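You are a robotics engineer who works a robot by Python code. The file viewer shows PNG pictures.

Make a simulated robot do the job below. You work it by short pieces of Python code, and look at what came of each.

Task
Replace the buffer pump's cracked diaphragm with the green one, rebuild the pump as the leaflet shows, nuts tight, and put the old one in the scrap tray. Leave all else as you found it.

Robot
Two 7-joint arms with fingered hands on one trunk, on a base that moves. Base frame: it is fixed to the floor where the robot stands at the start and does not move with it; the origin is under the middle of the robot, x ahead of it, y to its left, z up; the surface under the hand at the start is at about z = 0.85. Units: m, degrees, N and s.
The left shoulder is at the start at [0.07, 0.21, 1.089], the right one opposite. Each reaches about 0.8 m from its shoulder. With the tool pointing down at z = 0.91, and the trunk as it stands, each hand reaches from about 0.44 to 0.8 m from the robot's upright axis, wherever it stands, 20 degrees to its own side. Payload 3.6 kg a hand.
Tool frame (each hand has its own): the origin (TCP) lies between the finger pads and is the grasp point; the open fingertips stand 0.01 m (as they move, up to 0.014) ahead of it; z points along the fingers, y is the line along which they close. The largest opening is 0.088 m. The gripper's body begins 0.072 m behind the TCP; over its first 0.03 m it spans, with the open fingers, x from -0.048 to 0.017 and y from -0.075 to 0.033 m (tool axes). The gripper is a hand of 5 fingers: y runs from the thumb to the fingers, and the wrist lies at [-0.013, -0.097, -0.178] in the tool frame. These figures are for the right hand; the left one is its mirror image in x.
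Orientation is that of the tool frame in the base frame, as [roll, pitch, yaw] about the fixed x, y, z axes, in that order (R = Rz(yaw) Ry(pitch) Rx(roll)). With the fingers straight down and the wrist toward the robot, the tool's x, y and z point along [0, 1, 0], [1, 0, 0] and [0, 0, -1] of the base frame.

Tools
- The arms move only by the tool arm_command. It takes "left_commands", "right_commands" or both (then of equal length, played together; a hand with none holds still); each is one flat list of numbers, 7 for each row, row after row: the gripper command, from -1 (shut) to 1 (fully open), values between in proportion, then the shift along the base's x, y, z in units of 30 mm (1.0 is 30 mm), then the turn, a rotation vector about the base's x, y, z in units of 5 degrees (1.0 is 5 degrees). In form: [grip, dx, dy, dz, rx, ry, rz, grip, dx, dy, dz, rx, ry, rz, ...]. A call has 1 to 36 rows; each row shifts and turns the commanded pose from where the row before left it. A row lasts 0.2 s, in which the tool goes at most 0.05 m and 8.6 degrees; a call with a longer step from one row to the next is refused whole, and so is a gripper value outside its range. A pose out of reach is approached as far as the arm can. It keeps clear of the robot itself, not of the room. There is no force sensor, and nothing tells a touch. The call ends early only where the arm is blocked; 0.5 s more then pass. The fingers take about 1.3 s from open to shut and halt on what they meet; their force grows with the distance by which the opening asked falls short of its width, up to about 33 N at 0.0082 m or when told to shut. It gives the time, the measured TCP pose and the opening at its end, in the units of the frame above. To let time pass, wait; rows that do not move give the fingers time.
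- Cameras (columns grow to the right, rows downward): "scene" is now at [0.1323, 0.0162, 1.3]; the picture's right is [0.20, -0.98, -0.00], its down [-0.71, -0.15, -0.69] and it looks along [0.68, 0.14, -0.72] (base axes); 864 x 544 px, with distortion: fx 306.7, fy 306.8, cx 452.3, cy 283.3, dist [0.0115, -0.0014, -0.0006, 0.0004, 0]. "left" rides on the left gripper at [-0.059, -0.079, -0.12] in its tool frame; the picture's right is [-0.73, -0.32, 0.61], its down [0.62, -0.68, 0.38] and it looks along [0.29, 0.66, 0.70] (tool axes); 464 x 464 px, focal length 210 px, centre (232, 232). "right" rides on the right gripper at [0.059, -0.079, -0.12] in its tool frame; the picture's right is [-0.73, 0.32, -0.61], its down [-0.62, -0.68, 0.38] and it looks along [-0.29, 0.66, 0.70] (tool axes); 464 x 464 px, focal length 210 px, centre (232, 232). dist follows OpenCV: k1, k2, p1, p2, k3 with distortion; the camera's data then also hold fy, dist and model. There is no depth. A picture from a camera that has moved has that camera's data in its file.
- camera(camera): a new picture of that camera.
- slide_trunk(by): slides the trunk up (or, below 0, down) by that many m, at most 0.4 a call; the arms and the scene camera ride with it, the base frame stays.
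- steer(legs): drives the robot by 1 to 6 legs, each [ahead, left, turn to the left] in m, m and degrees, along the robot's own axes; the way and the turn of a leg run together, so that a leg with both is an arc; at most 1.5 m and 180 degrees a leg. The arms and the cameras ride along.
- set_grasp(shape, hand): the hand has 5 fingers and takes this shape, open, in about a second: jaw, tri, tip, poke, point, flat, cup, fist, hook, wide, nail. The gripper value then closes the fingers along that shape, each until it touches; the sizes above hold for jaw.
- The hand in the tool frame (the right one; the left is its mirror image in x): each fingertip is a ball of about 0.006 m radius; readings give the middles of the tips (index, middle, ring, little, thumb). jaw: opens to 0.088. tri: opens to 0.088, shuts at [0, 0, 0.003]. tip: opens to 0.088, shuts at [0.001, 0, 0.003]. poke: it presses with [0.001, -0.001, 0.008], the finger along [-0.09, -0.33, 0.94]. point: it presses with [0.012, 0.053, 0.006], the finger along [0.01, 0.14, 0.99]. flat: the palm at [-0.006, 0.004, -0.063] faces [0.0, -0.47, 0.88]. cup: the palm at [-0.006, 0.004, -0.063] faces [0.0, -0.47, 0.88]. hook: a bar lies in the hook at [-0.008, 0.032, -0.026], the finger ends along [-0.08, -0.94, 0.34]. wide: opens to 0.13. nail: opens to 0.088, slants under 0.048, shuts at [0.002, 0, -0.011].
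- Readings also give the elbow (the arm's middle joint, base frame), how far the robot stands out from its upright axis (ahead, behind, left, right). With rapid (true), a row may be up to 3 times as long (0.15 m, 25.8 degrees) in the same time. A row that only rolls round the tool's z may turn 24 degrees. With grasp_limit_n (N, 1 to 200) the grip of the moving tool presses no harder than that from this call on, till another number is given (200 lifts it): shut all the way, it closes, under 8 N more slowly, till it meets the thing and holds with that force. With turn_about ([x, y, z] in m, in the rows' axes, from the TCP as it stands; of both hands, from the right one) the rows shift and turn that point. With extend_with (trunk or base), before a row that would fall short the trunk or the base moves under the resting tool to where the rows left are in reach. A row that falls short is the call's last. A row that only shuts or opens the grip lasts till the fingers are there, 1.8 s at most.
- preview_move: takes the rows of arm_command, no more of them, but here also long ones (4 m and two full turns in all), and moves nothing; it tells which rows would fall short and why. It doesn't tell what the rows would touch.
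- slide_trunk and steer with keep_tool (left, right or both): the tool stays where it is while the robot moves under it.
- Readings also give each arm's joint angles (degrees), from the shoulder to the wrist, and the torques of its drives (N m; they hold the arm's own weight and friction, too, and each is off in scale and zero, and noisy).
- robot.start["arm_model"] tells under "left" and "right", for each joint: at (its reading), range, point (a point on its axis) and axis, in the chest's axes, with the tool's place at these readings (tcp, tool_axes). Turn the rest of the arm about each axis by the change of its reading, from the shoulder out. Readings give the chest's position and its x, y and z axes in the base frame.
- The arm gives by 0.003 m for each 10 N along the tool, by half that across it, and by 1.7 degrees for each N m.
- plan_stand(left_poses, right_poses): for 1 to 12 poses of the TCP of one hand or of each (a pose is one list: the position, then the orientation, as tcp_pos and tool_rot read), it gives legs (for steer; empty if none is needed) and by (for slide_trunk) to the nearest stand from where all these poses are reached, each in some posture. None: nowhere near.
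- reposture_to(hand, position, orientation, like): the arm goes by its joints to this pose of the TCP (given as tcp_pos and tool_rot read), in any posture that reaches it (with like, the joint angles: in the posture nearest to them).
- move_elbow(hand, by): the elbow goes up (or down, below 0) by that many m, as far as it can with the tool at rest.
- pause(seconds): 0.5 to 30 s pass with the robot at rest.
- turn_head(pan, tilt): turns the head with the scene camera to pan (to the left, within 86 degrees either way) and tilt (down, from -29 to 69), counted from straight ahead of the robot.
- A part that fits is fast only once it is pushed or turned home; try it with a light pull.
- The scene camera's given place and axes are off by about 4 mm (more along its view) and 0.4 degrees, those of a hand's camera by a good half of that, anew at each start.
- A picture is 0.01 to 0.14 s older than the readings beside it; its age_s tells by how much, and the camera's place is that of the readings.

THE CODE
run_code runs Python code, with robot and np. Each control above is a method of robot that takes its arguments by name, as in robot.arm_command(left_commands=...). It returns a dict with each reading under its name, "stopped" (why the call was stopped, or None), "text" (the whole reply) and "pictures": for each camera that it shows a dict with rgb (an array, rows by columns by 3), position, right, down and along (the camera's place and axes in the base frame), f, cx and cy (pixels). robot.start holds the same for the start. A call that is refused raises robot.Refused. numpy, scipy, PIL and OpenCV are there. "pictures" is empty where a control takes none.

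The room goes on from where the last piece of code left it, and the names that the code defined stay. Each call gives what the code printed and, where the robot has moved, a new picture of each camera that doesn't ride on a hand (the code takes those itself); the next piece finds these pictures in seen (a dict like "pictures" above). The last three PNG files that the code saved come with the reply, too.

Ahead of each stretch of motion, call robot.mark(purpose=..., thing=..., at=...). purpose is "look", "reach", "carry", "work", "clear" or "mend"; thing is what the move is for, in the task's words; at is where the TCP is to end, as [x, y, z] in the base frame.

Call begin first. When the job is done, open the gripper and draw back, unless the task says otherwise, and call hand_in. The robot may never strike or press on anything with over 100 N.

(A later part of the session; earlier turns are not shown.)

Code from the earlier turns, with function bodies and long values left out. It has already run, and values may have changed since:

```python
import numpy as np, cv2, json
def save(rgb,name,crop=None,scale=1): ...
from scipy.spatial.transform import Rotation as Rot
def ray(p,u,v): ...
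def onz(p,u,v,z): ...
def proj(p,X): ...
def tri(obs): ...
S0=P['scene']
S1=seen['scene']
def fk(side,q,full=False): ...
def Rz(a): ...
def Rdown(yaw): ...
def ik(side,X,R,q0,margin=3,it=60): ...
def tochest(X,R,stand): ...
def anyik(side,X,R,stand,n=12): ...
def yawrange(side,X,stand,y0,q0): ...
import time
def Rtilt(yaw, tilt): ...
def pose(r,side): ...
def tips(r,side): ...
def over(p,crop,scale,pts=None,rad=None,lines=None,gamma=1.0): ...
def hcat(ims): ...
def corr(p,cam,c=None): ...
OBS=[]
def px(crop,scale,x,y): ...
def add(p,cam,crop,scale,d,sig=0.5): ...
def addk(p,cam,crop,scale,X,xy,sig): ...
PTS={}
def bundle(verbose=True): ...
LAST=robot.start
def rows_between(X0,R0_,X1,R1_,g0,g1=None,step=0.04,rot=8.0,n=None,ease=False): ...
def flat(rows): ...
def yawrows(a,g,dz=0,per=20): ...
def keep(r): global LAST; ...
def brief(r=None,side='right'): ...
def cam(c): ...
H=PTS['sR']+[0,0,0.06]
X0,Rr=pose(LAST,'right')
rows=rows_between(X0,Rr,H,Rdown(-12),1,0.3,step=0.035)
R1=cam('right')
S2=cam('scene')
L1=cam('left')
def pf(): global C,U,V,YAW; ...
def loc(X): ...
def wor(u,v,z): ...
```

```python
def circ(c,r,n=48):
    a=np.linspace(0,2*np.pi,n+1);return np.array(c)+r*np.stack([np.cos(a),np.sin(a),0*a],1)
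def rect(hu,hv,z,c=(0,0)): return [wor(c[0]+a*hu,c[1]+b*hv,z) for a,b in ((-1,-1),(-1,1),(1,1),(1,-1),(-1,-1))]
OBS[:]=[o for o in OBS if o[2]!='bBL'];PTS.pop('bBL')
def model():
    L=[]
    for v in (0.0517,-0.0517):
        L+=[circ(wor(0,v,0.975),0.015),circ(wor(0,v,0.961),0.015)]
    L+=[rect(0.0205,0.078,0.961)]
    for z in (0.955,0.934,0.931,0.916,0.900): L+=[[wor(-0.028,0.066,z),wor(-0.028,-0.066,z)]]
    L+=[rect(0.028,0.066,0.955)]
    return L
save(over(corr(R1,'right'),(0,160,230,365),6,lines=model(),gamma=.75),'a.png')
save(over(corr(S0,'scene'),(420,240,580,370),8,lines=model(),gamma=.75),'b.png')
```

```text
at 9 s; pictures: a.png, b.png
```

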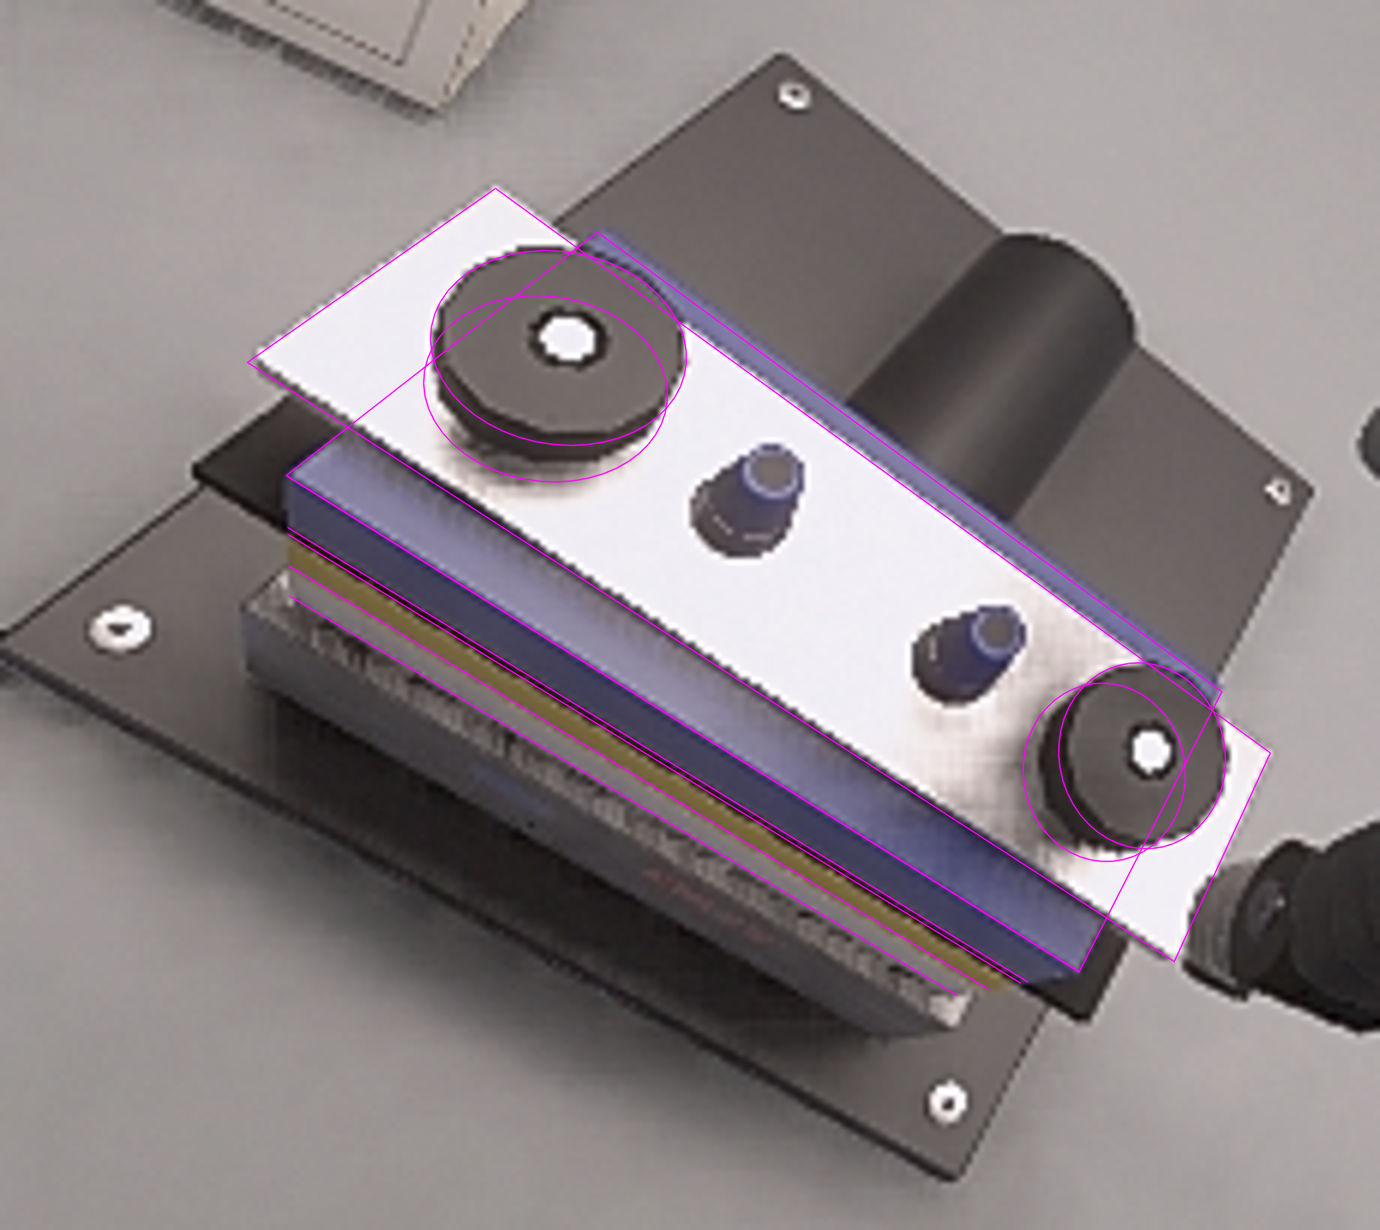

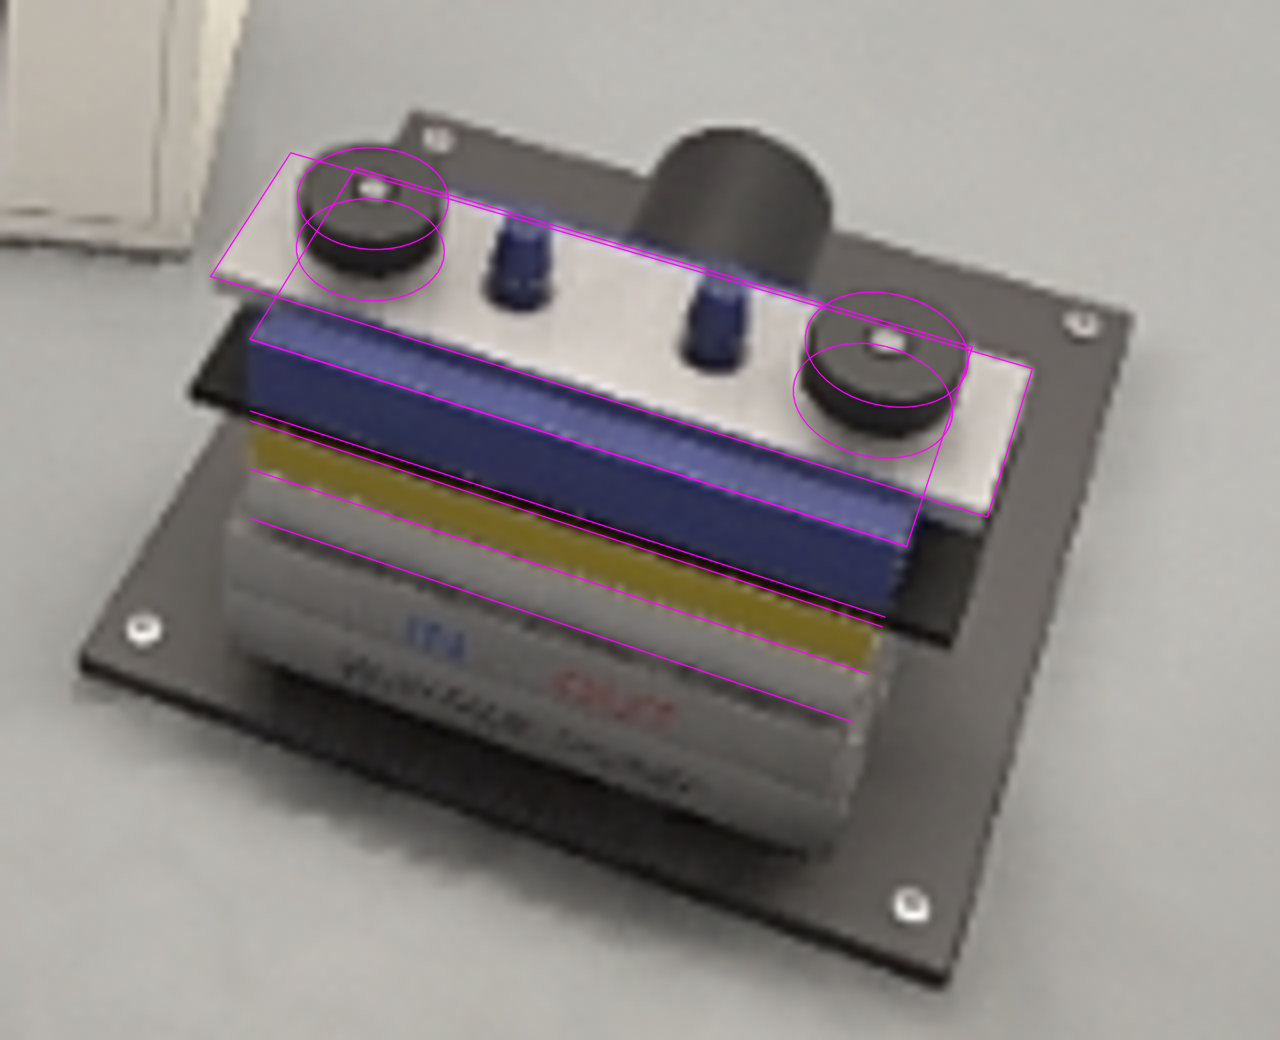

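```python
CMD={'X':H.copy(),'R':Rdown(-12),'g':0.3}
LOG=[]
def gw(w): return (w-0.001)/0.0435-1
def send(rows,show=True,**kw):
    for i in range(0,len(rows),36):
        ch=rows[i:i+36]
        r=keep(robot.arm_command(right_commands=flat(ch),**kw))
        for w in ch:
            CMD['X']=CMD['X']+np.array(w[1:4])*0.03;CMD['R']=Rot.from_rotvec(np.radians(np.array(w[4:7])*5)).as_matrix()@CMD['R'];CMD['g']=w[0]
        X,R=pose(r,'right');e=X-CMD['X'];er=np.degrees(Rot.from_matrix(R@CMD['R'].T).as_rotvec())
        LOG.append((r['time'],CMD['X'].copy(),e,er,r['right_grip_width'],r['right_joint torques']))
        if show: print('t %.1f'%r['time'],'loc',np.round(loc(X)*1000,1),'psi %.1f'%(r['right_tool_rot'][2]-90-YAW),'err',np.round(e*1000,1),np.round(er,1),'w',r['right_grip_width'],'tq',r['right_joint torques'])
        if r.get('stopped') or 'short' in r['text']: print(r['text']);raise RuntimeError('stopped')
    return r
def path(*legs):
    # legs: dict(X,R,g,step,rot,n)
    X,R,g=CMD['X'],CMD['R'],CMD['g'];rows=[]
    for L in legs:
        X1=np.array(L.get('X',X),float);R1=L.get('R',R);g1=L.get('g',g)
        rows+=rows_between(X,R,X1,R1,g1 if L.get('now') else g,g1,step=L.get('step',0.04),rot=L.get('rot',8.0),n=L.get('n'))
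        X,R,g=X1,R1,g1
    return rows
def Rp(psi): return Rdown(YAW+psi)
GO=gw(0.040);GC=-0.62
OFF=np.array([-0.0008,0.0008,0])  # reading minus command, first guess
N=wor(0,-0.0517,0.975)-OFF
robot.mark(purpose='reach',thing='right nut',at=wor(0,-0.0517,0.975).tolist())
send(path(dict(X=N+[0,0,0.018],R=Rp(-60),g=GO),dict(X=N,step=0.009)))
R2=cam('right');print(LAST['right_fingertips'],LAST['right_joint angles'])
c=corr(R2,'right')
save(over(c,(60,140,330,400),4.5,pts=tips(LAST,'right')[[0,1,4]],rad=0.006,lines=[circ(wor(0,v,0.977),0.0145) for v in (-.0517,.0517)],gamma=.7),'a.png')
```

```text
t 12.5 loc [ -0.8 -51.7 975.8] psi -59.7 err [-1.6  1.   0.8] [-0.1  0.3  0.3] w 0.0392 tq [9.3, 1.35, 2.79, -1.0, -0.27, 0.36, 0.03]
[[0.0066, 0.0254, 0.0038], [-0.0065, 0.0263, 0.0042], [-0.0212, -0.0063, -0.0463], [-0.0312, -0.0068, -0.0515], [0.0004, -0.0258, 0.0016]] [121.6, 4.4, -136.5, 105.4, -80.4, 77.8, -23.6]
at 12 s; pictures: scene, a.png
```

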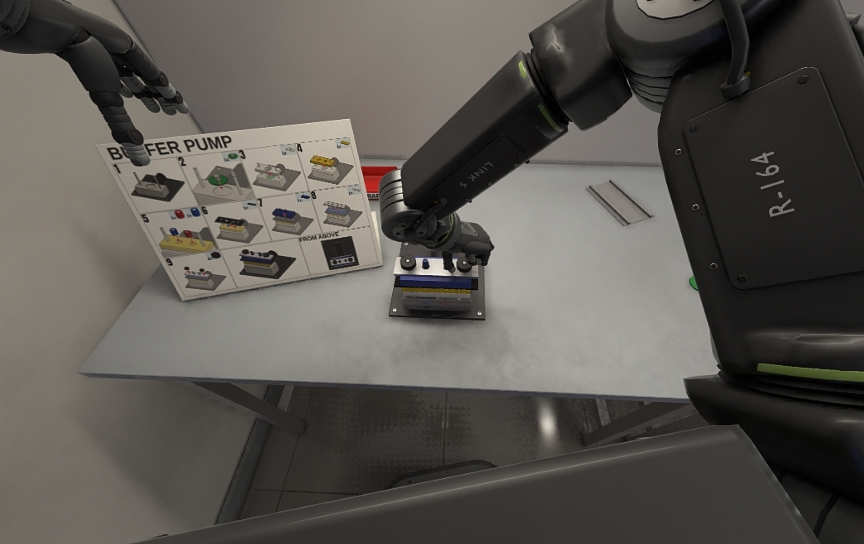

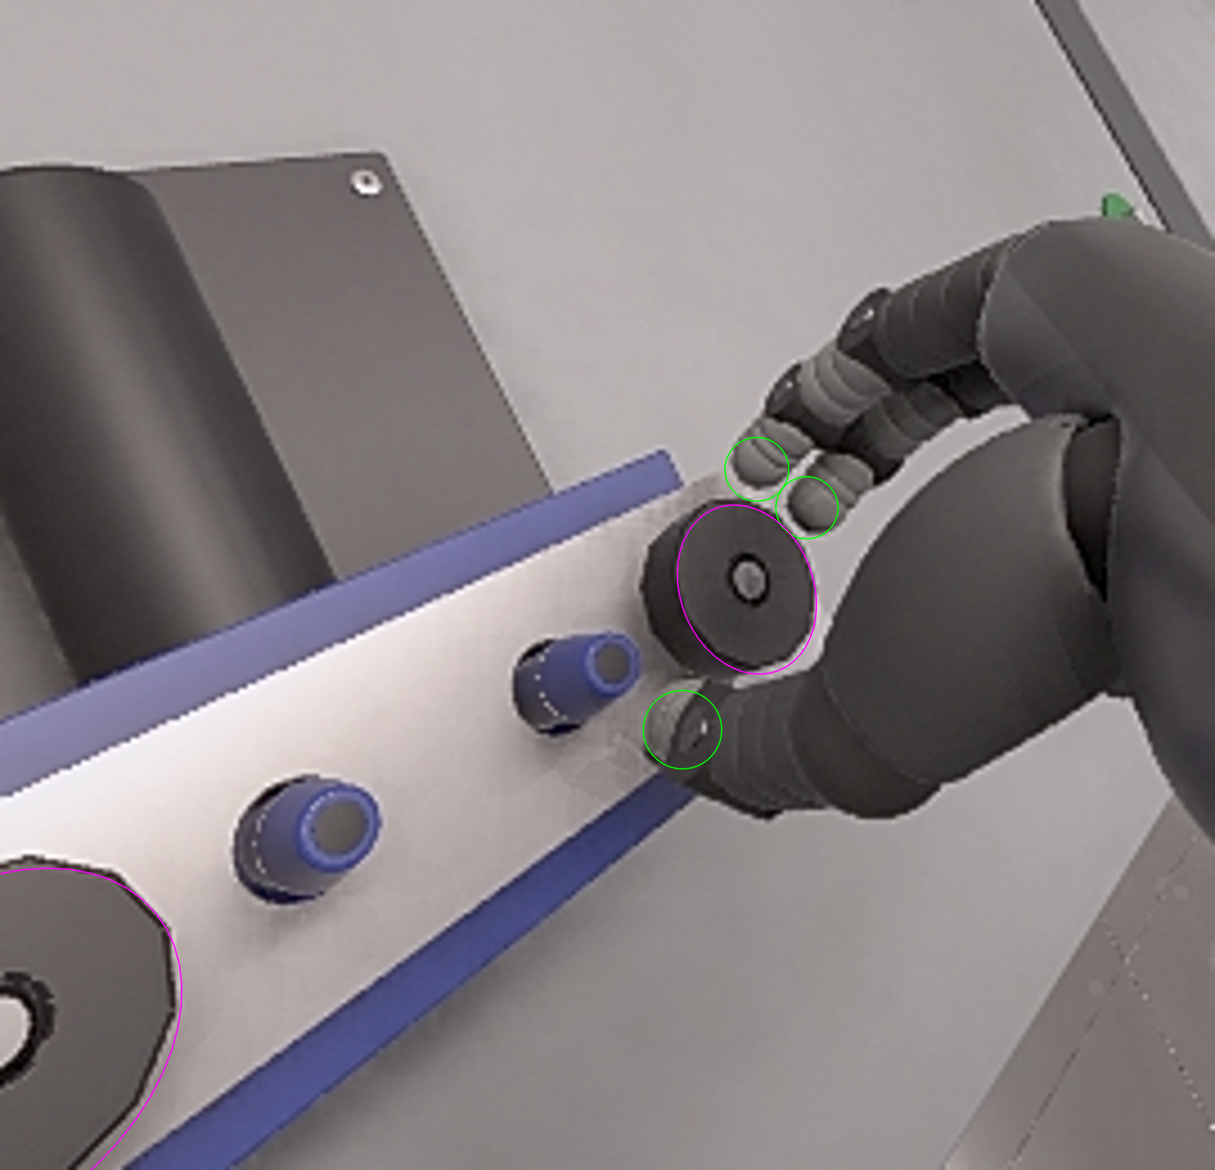

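```python
robot.mark(purpose='work',thing='right nut',at=wor(0,-0.0517,0.975).tolist())
send([[GC,0,0,0,0,0,0]])
R3=cam('right');print(LAST['right_fingertips'])
send(yawrows(20,GC,per=10))
R4=cam('right')
send(yawrows(90,GC,per=18))
R5=cam('right');print(LAST['right_fingertips'],LAST['right_joint angles'])
save(hcat([over(p,(180,220,270,320),5,gamma=.6) for p in (R3,R4,R5)]),'a.png')
save(R5['rgb'],'b.png',None,2)
```

```text
t 13.7 loc [  1.1 -51.3 976. ] psi -59.6 err [0.3 1.  1. ] [-0.1  0.2  0.4] w 0.0201 tq [9.38, 1.53, 2.27, -0.7, 0.15, 0.79, -0.02]
[[0.0054, 0.017, 0.0027], [-0.0097, 0.0159, 0.0022], [-0.0211, -0.0063, -0.0507], [-0.0297, -0.0063, -0.0558], [0.0001, -0.017, 0.002]]
t 14.8 loc [  1.1 -52.1 977. ] psi -40.2 err [0.2 0.2 2. ] [-0.3  0.1 -0.2] w 0.0221 tq [8.45, 1.01, 2.23, -0.28, -0.14, 0.25, -0.01]
t 16.4 loc [  0.1 -52.3 976.5] psi 49.9 err [-0.8  0.2  1.5] [-0.2 -0.2 -0.1] w 0.0211 tq [7.22, -1.24, 3.49, 0.62, 0.26, -0.12, 0.02]
[[0.0073, 0.0163, 0.0024], [-0.0071, 0.0169, 0.0027], [-0.0209, -0.0042, -0.0544], [-0.031, -0.0051, -0.0594], [0.0002, -0.0175, 0.0024]] [111.5, 45.5, -126.5, 123.7, -122.9, 38.2, -122.6]
at 16 s; pictures: scene, a.png, b.png
```

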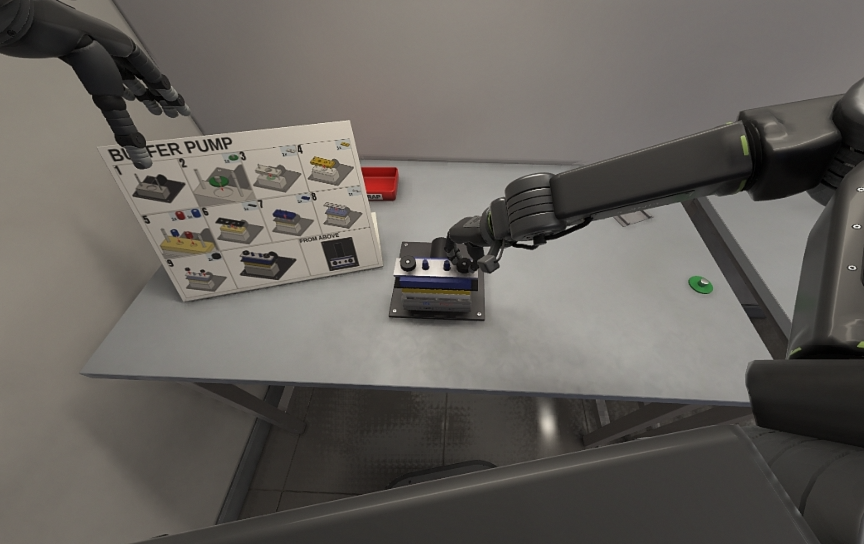

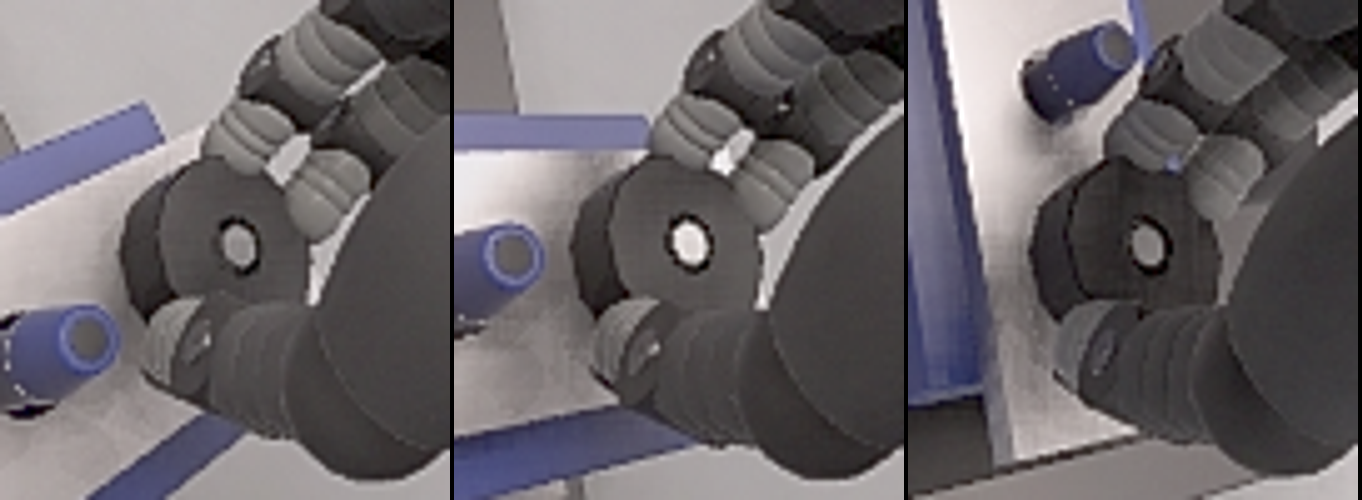

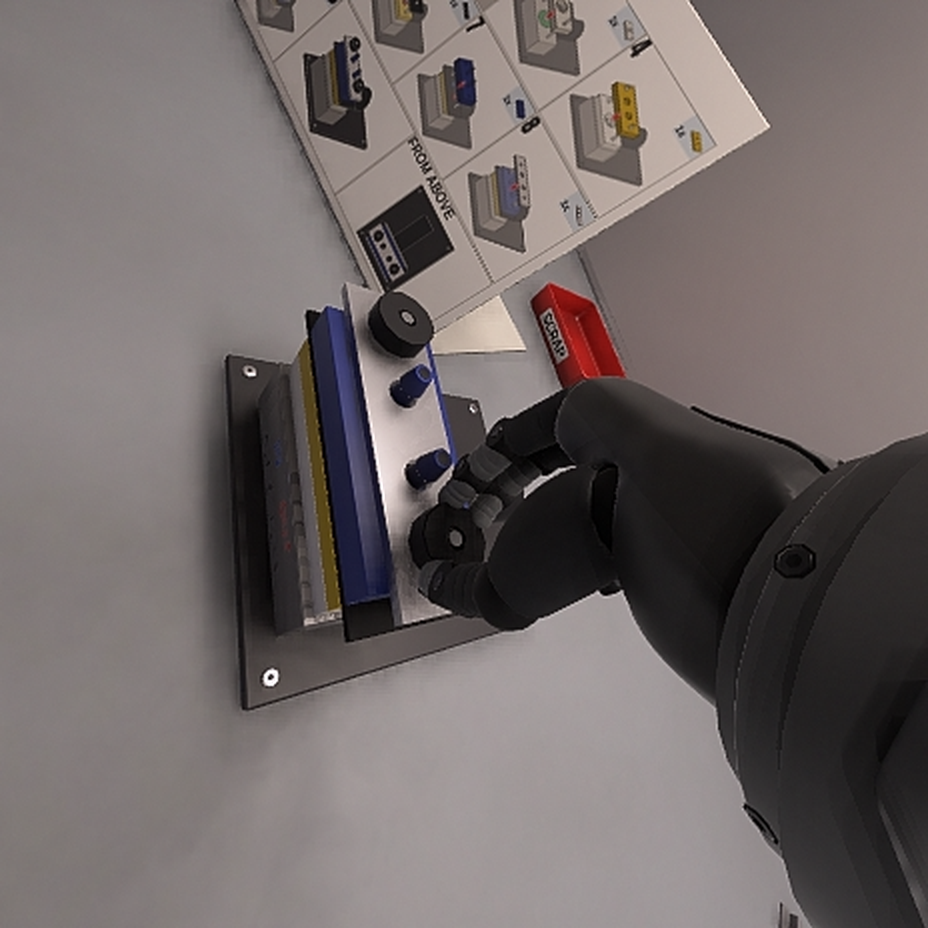

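```python
def grip(g): return [[g,0,0,0,0,0,0]]
def stroke(a,dz=0):
    return grip(GO)+yawrows(-a,GO,per=22)+grip(GC)+yawrows(a,GC,dz=dz,per=22)
pics=[R5]
for i in range(2):
    send(stroke(110));pics.append(cam('right'));print(LAST['right_fingertips'])
save(hcat([over(p,(190,235,260,305),7,gamma=.5) for p in pics]),'a.png')
```

```text
t 21.6 loc [  0.9 -54.9 975.9] psi 50.0 err [-0.6 -2.5  0.9] [ 0.1 -0.1  0. ] w 0.0211 tq [6.43, -2.23, 4.09, 1.37, 0.6, -0.57, 0.04]
[[0.0069, 0.0176, 0.0026], [-0.0076, 0.0164, 0.0027], [-0.0209, -0.0042, -0.0544], [-0.0309, -0.0047, -0.0587], [-0.0003, -0.0161, 0.0018]]
t 26.3 loc [  3.  -54.8 976.1] psi 50.1 err [ 1.5 -2.8  1.1] [-0.1  0.   0.1] w 0.0216 tq [6.21, -2.51, 3.9, 2.08, 0.97, -0.92, 0.07]
[[0.0069, 0.0176, 0.0026], [-0.0078, 0.0157, 0.0018], [-0.0209, -0.0042, -0.0544], [-0.031, -0.0049, -0.0592], [-0.0018, -0.0161, 0.0026]]
at 26 s; pictures: scene, a.png
```

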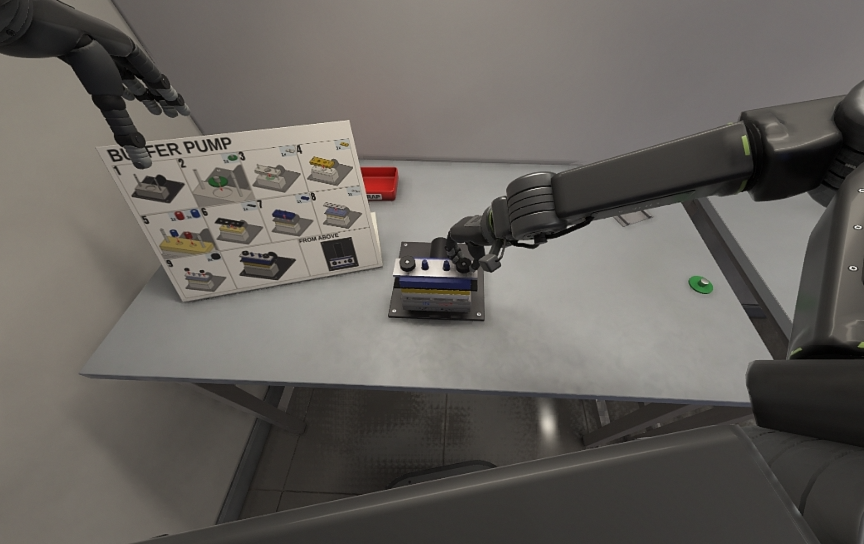

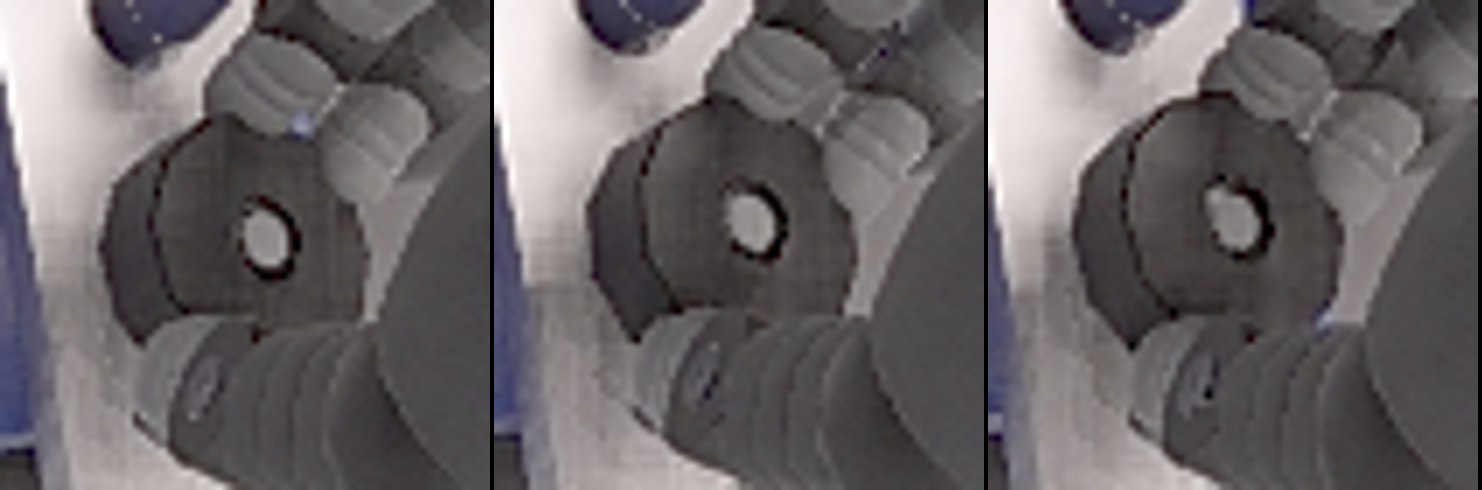

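```python
for p in [R1,R2,R3,R4]+pics:
    r=p['r'];q=r['right_joint angles'];x,Rk=fk('right',q)
    Rc=np.array(r['chest axes']).T
    print(r['time'],r['robot x, y, heading'],r['chest position'],r['chest axes'][0],r['chest axes'][2],'tcp',r['right_tcp_pos'],'left',r['left_tcp_pos'],'fk',Rc@x+r['chest position'],q)
S3=cam('scene')
def shift(a,b,crop):
    A=cv2.cvtColor(a['rgb'],cv2.COLOR_RGB2GRAY).astype(np.float32)[crop[1]:crop[3],crop[0]:crop[2]]
    B=cv2.cvtColor(b['rgb'],cv2.COLOR_RGB2GRAY).astype(np.float32)[crop[1]:crop[3],crop[0]:crop[2]]
    W=np.eye(2,3,dtype=np.float32)
    cc,W=cv2.findTransformECC(A,B,W,cv2.MOTION_TRANSLATION,(3,100,1e-6),None,3)
    return W[:,2],cc
print(shift(S2,S3,(380,280,495,330)),shift(S2,S3,(190,160,350,280)),proj(S3,PTS['FL'])-proj(S2,PTS['FL']))
```

```text
Traceback (most recent call last):
  File "code17", line 3, in <module>
    r=p['r'];q=r['right_joint angles'];x,Rk=fk('right',q)
               ~^^^^^^^^^^^^^^^^^^^^^^
KeyError: 'right_joint angles'
at 26 s; pictures: none, as the robot has not moved
```

```python
print(R1['r']);print(LAST['text'])
def cam(c):
    r=robot.camera(camera=c);p=r['pictures'][c];p['r']={k:v for k,v in LAST.items() if k not in('pictures','text')};p['cmd']=(CMD['X'].copy(),CMD['R'].copy());return p
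S3=cam('scene')
def shift(a,b,crop):
    A=cv2.cvtColor(a['rgb'],cv2.COLOR_RGB2GRAY).astype(np.float32)[crop[1]:crop[3],crop[0]:crop[2]]
    B=cv2.cvtColor(b['rgb'],cv2.COLOR_RGB2GRAY).astype(np.float32)[crop[1]:crop[3],crop[0]:crop[2]]
    W=np.eye(2,3,dtype=np.float32)
    cc,W=cv2.findTransformECC(A,B,W,cv2.MOTION_TRANSLATION,(3,100,1e-6),None,3)
    return W[:,2],cc
print(shift(S2,S3,(380,280,495,330)),shift(S2,S3,(190,160,350,280)),proj(S3,PTS['FL'])-proj(S2,PTS['FL']))
for p in (S2,S3): print(p['position'],p['right'],p['along'])
for p in pics: print(p['position'],p['right'],p['along'],proj(corr(p,'right'),PTS['FR']))
print(shift(pics[0],pics[1],(110,320,160,360)),shift(pics[0],pics[2],(110,320,160,360)))
```

```text
{'stopped': None, 'taken': ''}
time: 26.3
left_tcp_pos: [0.4803, 0.2844, 1.2428]
left_tool_rot: [-179.9, 0.0, 90.0]
left_grip_width: 0.0877
left_shape: jaw
left_fingertips: [[-0.0055, 0.0491, 0.002], [0.0092, 0.0495, 0.0032], [0.0232, 0.05, -0.0002], [0.0359, 0.0484, -0.0159], [-0.0007, -0.0505, 0.0003]]
left_joint angles: [-14.0, 134.4, 36.1, 113.9, 107.2, -59.3, 50.9]
left_joint torques: [9.76, 5.51, 6.47, -5.02, -0.31, 0.17, 0.0]
left_elbow: [0.1475, 0.4787, 1.4233]
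right_tcp_pos: [0.4708, -0.0421, 0.9761]
right_tool_rot: [-179.9, 0.1, 128.2]
right_grip_width: 0.0216
right_shape: tri
right_fingertips: [[0.0069, 0.0176, 0.0026], [-0.0078, 0.0157, 0.0018], [-0.0209, -0.0042, -0.0544], [-0.031, -0.0049, -0.0592], [-0.0018, -0.0161, 0.0026]]
right_joint angles: [111.4, 45.8, -126.4, 123.4, -122.4, 37.9, -123.7]
right_joint torques: [6.21, -2.51, 3.9, 2.08, 0.97, -0.92, 0.07]
right_elbow: [0.2911, -0.3534, 1.2798]
right joints allow a turn about the tool's z of: [150.0, -10.0]
trunk travel left (down, up): [-0.745, 0.195]
robot x, y, heading: [0.0014, 0.0602, -0.4]
stands out: [0.544, 0.267, 0.495, 0.489]
chest position: [0.0038, 0.0599, 1.2102]
chest axes: [[1.0, -0.0002, -0.0034], [0.0002, 1.0, 0.0008], [0.0034, -0.0008, 1.0]]
head pan, tilt: [-9.9, 55.1]
(array([-0.3433,  0.5231], dtype=float32), 0.9860461831069189) (array([-0.4393,  0.6424], dtype=float32), 0.9897655766162152) [[-0.335   0.5667]]
[0.1251 0.0486 1.4086] [-0.1728 -0.9849  0.0008] [ 0.5622 -0.0994 -0.821 ]
[0.1264 0.0471 1.4096] [-0.1728 -0.985  -0.0002] [ 0.5614 -0.0983 -0.8217]
[ 0.3697 -0.0417  1.0981] [ 0.7009 -0.3709  0.6092] [ 0.697   0.1749 -0.6954] [[133.435  337.3872]]
[ 0.3698 -0.0446  1.0954] [ 0.7017 -0.371   0.6083] [ 0.696   0.1743 -0.6965] [[133.6245 334.0934]]
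[ 0.3712 -0.0443  1.097 ] [ 0.7031 -0.37    0.6072] [ 0.695   0.1773 -0.6968] [[132.0707 335.6173]]
(array([-1.3168, -1.5511], dtype=float32), 0.9803614610153751) (array([-2.7861, -1.5413], dtype=float32), 0.9930303622648406)
at 26 s; pictures: none, as the robot has not moved
```

```python
def wrench(q,dt,side='right'):
    x,r,pts,axs=fk(side,q,True)
    J=np.vstack([np.cross(axs,x-pts).T,axs.T])
    W=1/np.array([0.4,0.4,0.25,0.25,0.04,0.04,0.02])
    A=np.vstack([(J.T*W[:,None]),np.diag([0,0,0,1/0.1,1/0.1,1/0.3])]);b=np.r_[-np.array(dt)*W,np.zeros(6)]
    return np.linalg.lstsq(A,b,rcond=None)[0]
print(wrench(LAST['right_joint angles'],np.array(LOG[-1][5])-LOG[-3][5]))
print(wrench(LAST['right_joint angles'],np.array(LOG[-2][5])-LOG[-3][5]))
print(wrench([121.6, 4.4, -136.5, 105.4, -80.4, 77.8, -23.6],np.array(LOG[1][5])-LOG[0][5]))
for l in LOG: print(l[0],l[2]*1000)
```

```text
[ 3.9165 -2.5909 -0.4087 -0.0573 -0.2129 -0.2036]
[ 1.822  -1.8349 -0.2682  0.0166 -0.1084 -0.099 ]
[ 2.0122  1.5199 -1.2456 -0.0138 -0.0769  0.061 ]
12.5 [-1.5859  0.9688  0.8   ]
13.7 [0.3141 0.9688 1.    ]
14.8 [0.2141 0.1688 2.    ]
16.4 [-0.7859  0.1688  1.5   ]
21.6 [-0.5859 -2.5312  0.9   ]
26.3 [ 1.5141 -2.8312  1.1   ]
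at 26 s; pictures: none, as the robot has not moved
```

```python
def rectify(p,c,z,half,res,camn='right',gamma=0.6,axes=None):
    q=corr(p,camn);hu,hv=half if isinstance(half,tuple) else (half,half)
    a=np.arange(hu,-hu,-res);b=np.arange(hv,-hv,-res)
    A,B=np.meshgrid(a,b,indexing='ij');uu,vv=(U,V) if axes is None else axes
    X=np.array([c[0],c[1],z])+A[...,None]*uu+B[...,None]*vv
    uv=proj(q,X.reshape(-1,3)).reshape(*A.shape,2).astype(np.float32)
    rgb=(255*(p['rgb']/255.)**gamma).astype(np.uint8)
    return cv2.remap(rgb,uv[...,0],uv[...,1],cv2.INTER_CUBIC)
ims=[rectify(p,PTS['sR'],0.977,0.024,0.0001,gamma=.5) for p in [R2,R3,R4]+pics]
save(np.vstack([hcat(ims[:3]),hcat(ims[3:])]),'a.png')
```

```text
at 26 s; pictures: a.png
```

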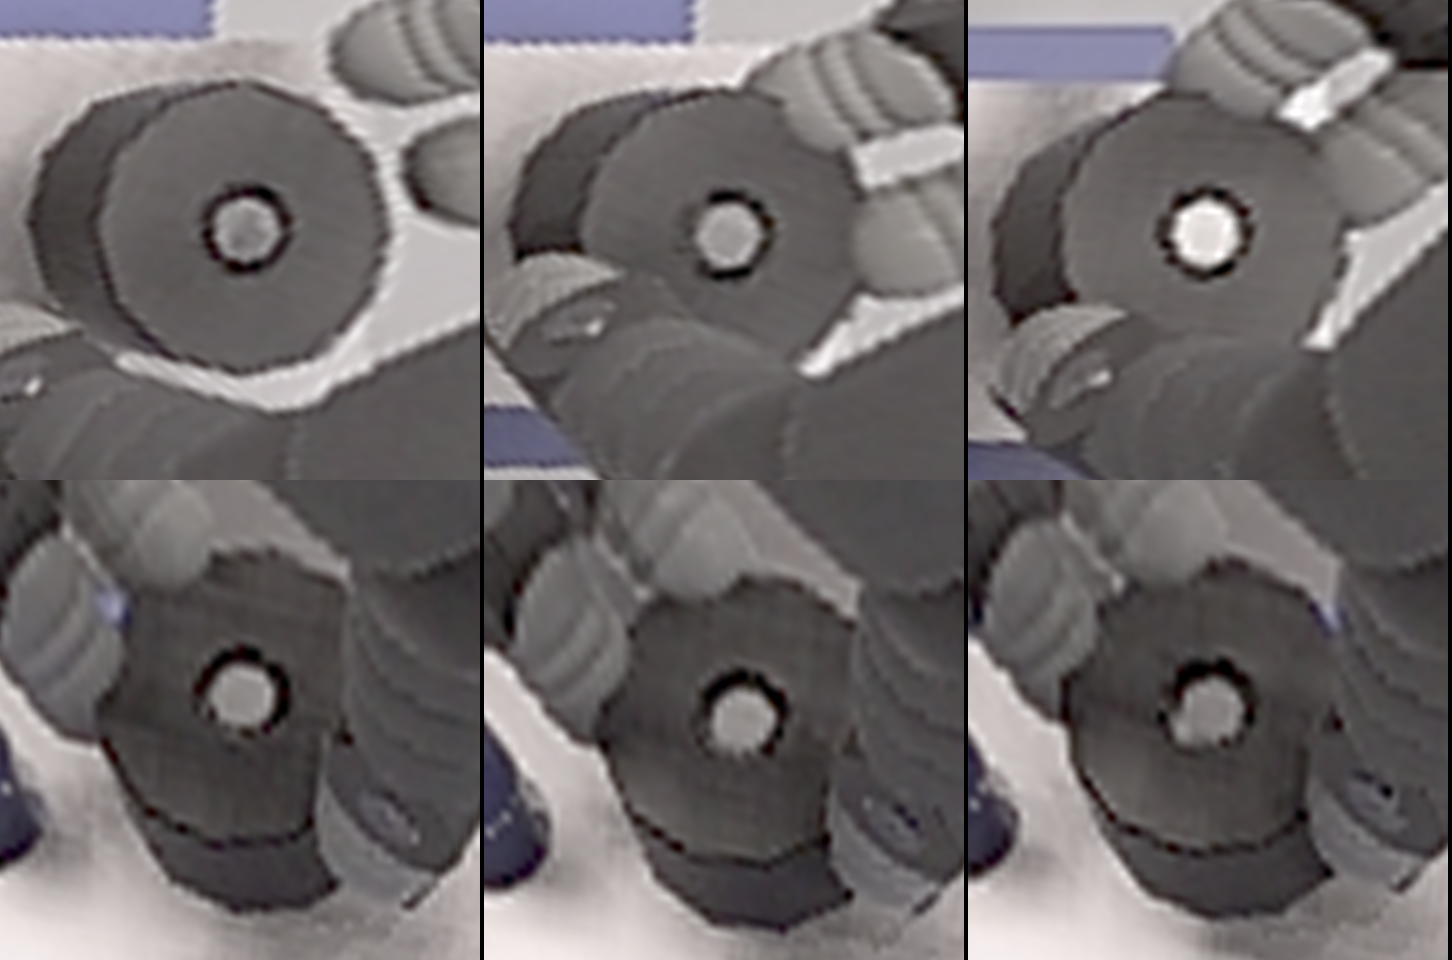

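```python
t0=time.time()
def up(dz,g): return [[g,0,0,dz/0.03,0,0,0]]
send(stroke(110)*3)
pa=cam('right')
send(up(0.003,GC));pb=cam('right')
print(time.time()-t0,wrench(LAST['right_joint angles'],np.array(LOG[-1][5])-LOG[-2][5]))
save(hcat([over(p,(190,230,260,305),7,gamma=.5) for p in (pics[-1],pa,pb)]),'a.png')
```

```text
t 39.1 loc [  1.3 -53.9 975.1] psi 50.0 err [ 0.  -1.6  0.1] [-0.  -0.1  0. ] w 0.0224 tq [7.32, -1.85, 4.31, 0.55, 0.17, -0.59, 0.04]
t 39.5 loc [  1.7 -54.1 975.5] psi 50.0 err [ 0.3 -1.9 -2.5] [ 0.1 -0.1  0. ] w 0.0217 tq [8.72, -1.57, 5.16, 1.35, 0.12, -0.53, 0.02]
20.293144941329956 [ 2.4583  1.8401 -4.672   0.0548  0.1058  0.0411]
at 40 s; pictures: scene, a.png
```

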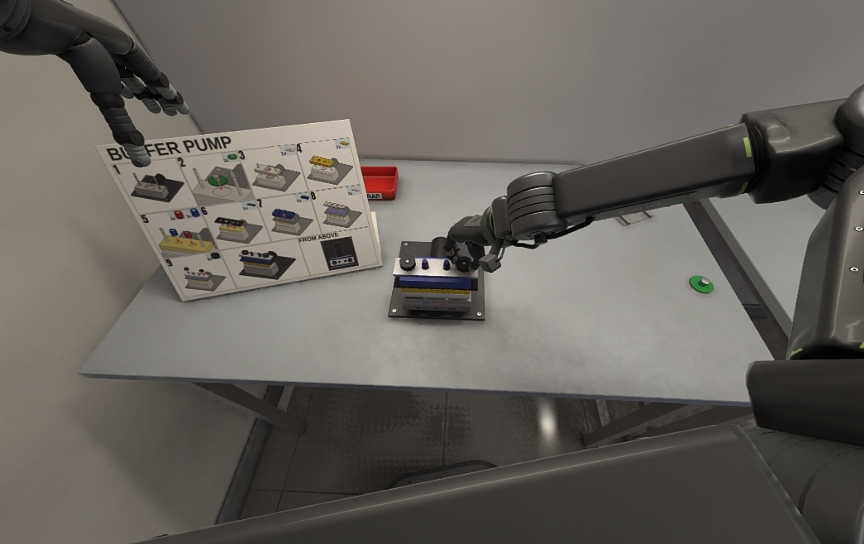

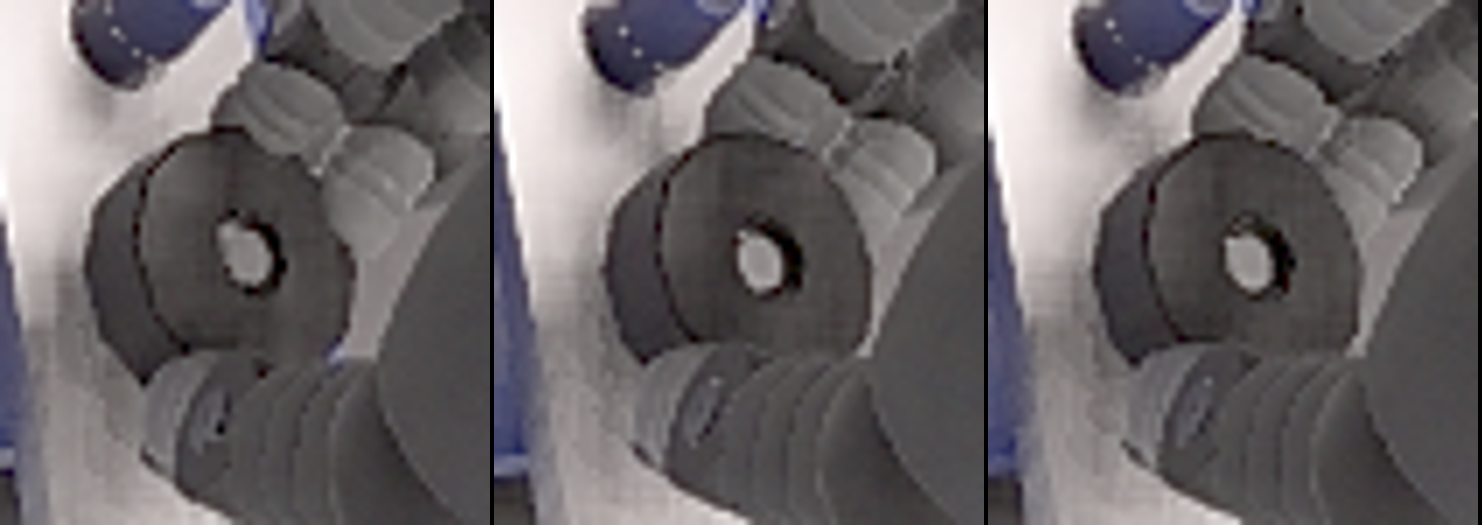

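```python
NS=6
shots=[]
for b in range(2):
    send(stroke(110)*3);NS+=3
    send(up(0.0025,GC) if b==0 else up(0.002,GC));shots.append(cam('right'))
    w=wrench(LAST['right_joint angles'],np.array(LOG[-1][5])-LOG[-2][5]);print(NS,w)
    if LOG[-1][2][2]-LOG[-2][2][2]>-0.001: print('maybe free');break
save(hcat([over(p,(190,230,260,305),7,gamma=.5) for p in [pb]+shots]),'a.png')
```

```text
t 52.5 loc [  2.5 -54.7 979.7] psi 50.2 err [ 1.  -2.6  1.7] [ 0.  -0.2  0.2] w 0.0206 tq [6.75, -2.37, 4.88, 1.9, 0.56, -0.92, 0.05]
t 53.3 loc [  2.5 -55.  980.2] psi 50.3 err [ 1.  -2.9 -0.3] [ 0.  -0.2  0.3] w 0.0202 tq [8.48, -2.0, 5.08, 1.35, 0.39, -0.73, 0.12]
9 [-0.4647  1.3999 -2.3475  0.002   0.0282  0.1337]
t 66.7 loc [  6.5 -57.3 978.7] psi 49.5 err [ 4.4 -6.  -1.8] [-0.4 -0.2 -0.5] w 0.019 tq [6.23, -4.97, 5.75, 4.79, 1.96, -2.32, 0.26]
t 67.5 loc [  7.3 -56.9 982.5] psi 49.5 err [ 5.2 -5.8  0. ] [-0.4 -0.1 -0.5] w 0.0167 tq [6.85, -5.98, 5.8, 5.6, 2.12, -2.53, 0.31]
12 [ 1.5729 -0.9386 -0.8218  0.0448  0.0215  0.0338]
maybe free
at 68 s; pictures: scene, a.png
```

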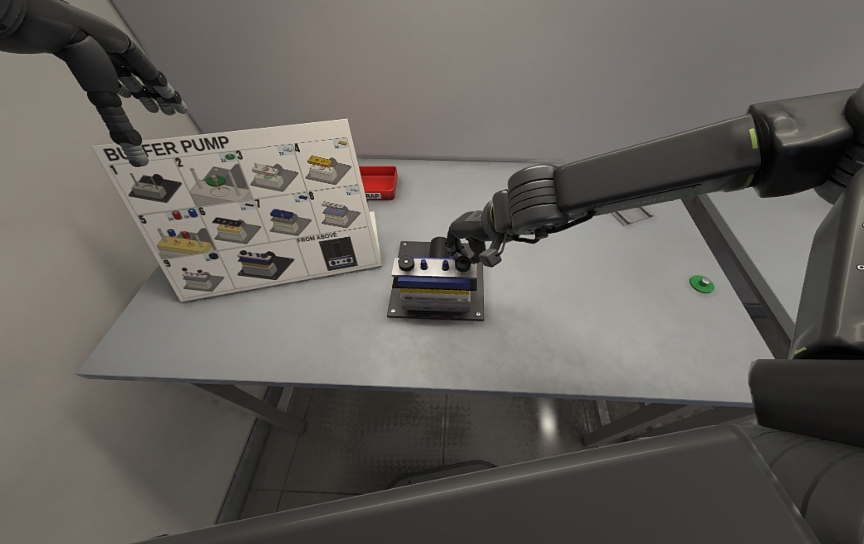

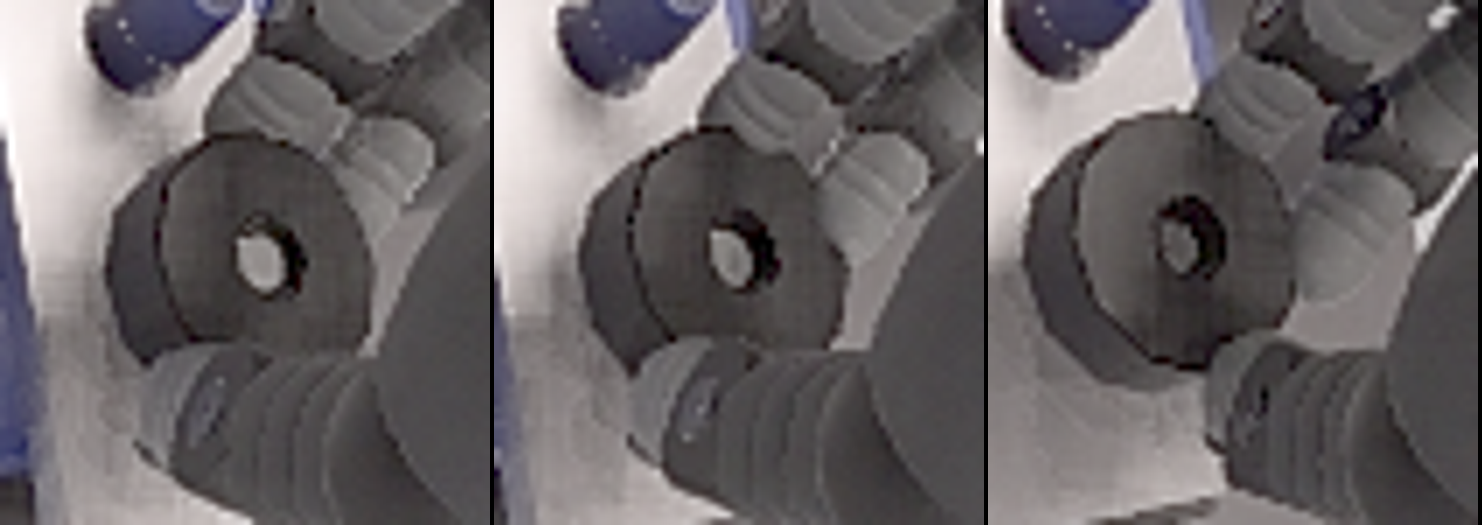

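```python
print(wrench(LAST['right_joint angles'],np.array(LOG[-1][5])-LOG[3][5]),LAST['right_fingertips'])
send(grip(GO));pa=cam('right')
print(LAST['text'])
save(hcat([over(p,(180,215,280,315),7,gamma=.5) for p in (shots[-1],pa)]),'a.png')
```

```text
[12.0587 -8.462  -5.1429 -0.0267 -0.3939 -0.3138] [[0.0081, 0.019, 0.0044], [-0.008, 0.0104, 0.0022], [-0.0203, -0.0054, -0.053], [-0.0313, -0.0045, -0.0572], [-0.0065, -0.011, 0.0013]]
t 69.3 loc [  0.3 -52.4 983.8] psi 49.9 err [-0.7  0.1  1.3] [-0.2  0.1 -0.1] w 0.0403 tq [8.09, -1.56, 4.13, -0.36, -0.18, -0.22, -0.03]
time: 69.3
left_tcp_pos: [0.4784, 0.2857, 1.2434]
left_tool_rot: [-180.0, 0.1, 90.0]
left_grip_width: 0.0877
left_shape: jaw
left_fingertips: [[-0.0055, 0.0491, 0.002], [0.0092, 0.0495, 0.0032], [0.0232, 0.05, -0.0002], [0.0359, 0.0484, -0.0159], [-0.0007, -0.0505, 0.0003]]
left_joint angles: [-13.9, 134.7, 36.2, 113.5, 107.7, -59.4, 50.5]
left_joint torques: [9.41, 4.82, 6.25, -5.03, -0.33, 0.27, -0.02]
left_elbow: [0.1468, 0.4778, 1.4264]
right_tcp_pos: [0.4686, -0.0392, 0.9838]
right_tool_rot: [-179.8, 0.1, 128.0]
right_grip_width: 0.0403
right_shape: tri
right_fingertips: [[0.0067, 0.0251, 0.0032], [-0.0071, 0.0251, 0.0029], [-0.0216, -0.0065, -0.0471], [-0.0299, -0.007, -0.0522], [-0.0015, -0.0262, 0.0022]]
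right_joint angles: [112.4, 45.9, -125.7, 123.7, -120.2, 38.6, -124.6]
right_joint torques: [8.09, -1.56, 4.13, -0.36, -0.18, -0.22, -0.03]
right_elbow: [0.2898, -0.3547, 1.2809]
right joints allow a turn about the tool's z of: [150.0, -10.0]
trunk travel left (down, up): [-0.745, 0.195]
robot x, y, heading: [0.0014, 0.0602, -0.4]
stands out: [0.543, 0.267, 0.495, 0.488]
chest position: [0.0017, 0.0606, 1.2081]
chest axes: [[1.0, -0.0002, -0.0022], [0.0002, 1.0, -0.0004], [0.0022, 0.0004, 1.0]]
head pan, tilt: [-9.9, 55.1]
at 69 s; pictures: scene, a.png
```

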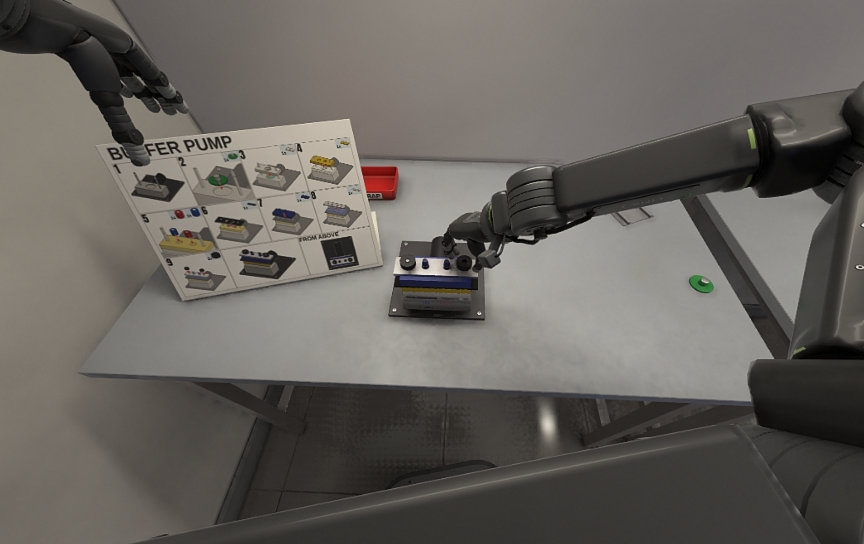

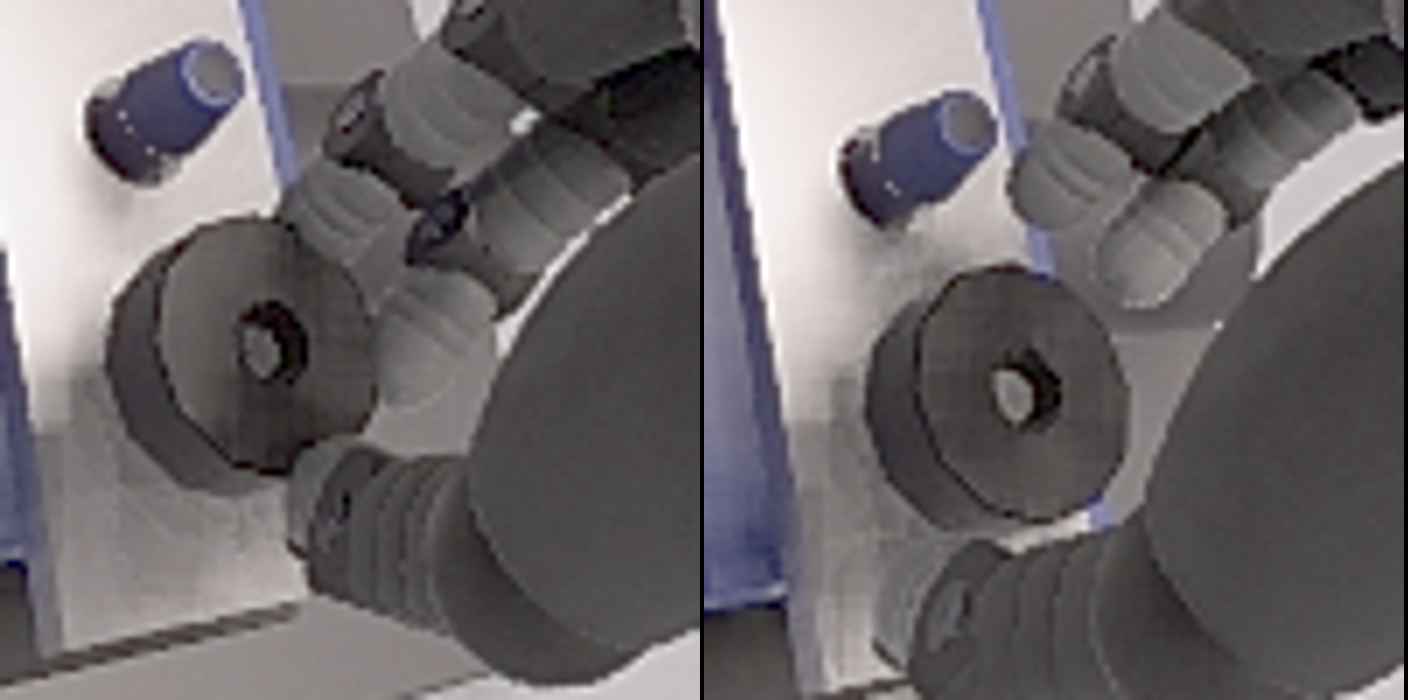

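```python
send(up(-0.003,GO)+grip(GC),grasp_limit_n=12);pa=cam('right');print(LAST['right_fingertips'])
send(up(0.004,GC));pb=cam('right')
print(wrench(LAST['right_joint angles'],np.array(LOG[-1][5])-LOG[-2][5]))
save(hcat([over(p,(180,215,280,315),7,gamma=.5) for p in (pa,pb)]),'a.png')
```

```text
t 71.6 loc [ -0.5 -52.9 980.1] psi 49.9 err [-1.5 -0.2  0.6] [-0.1  0.1 -0.1] w 0.0239 tq [7.32, -2.65, 4.33, 0.77, 0.08, -0.56, 0.03]
[[0.0067, 0.0185, 0.003], [-0.0076, 0.018, 0.0026], [-0.0208, -0.0042, -0.0553], [-0.0307, -0.0043, -0.0585], [-0.0002, -0.0169, 0.0017]]
t 72.5 loc [ -0.6 -52.3 984.1] psi 50.0 err [-1.5  0.4  0.6] [-0.1  0.1  0. ] w 0.023 tq [8.09, -2.34, 4.25, 0.27, 0.23, -0.48, 0.02]
[ 0.7438  1.569  -1.6247 -0.0556 -0.1362 -0.066 ]
at 72 s; pictures: scene, a.png
```

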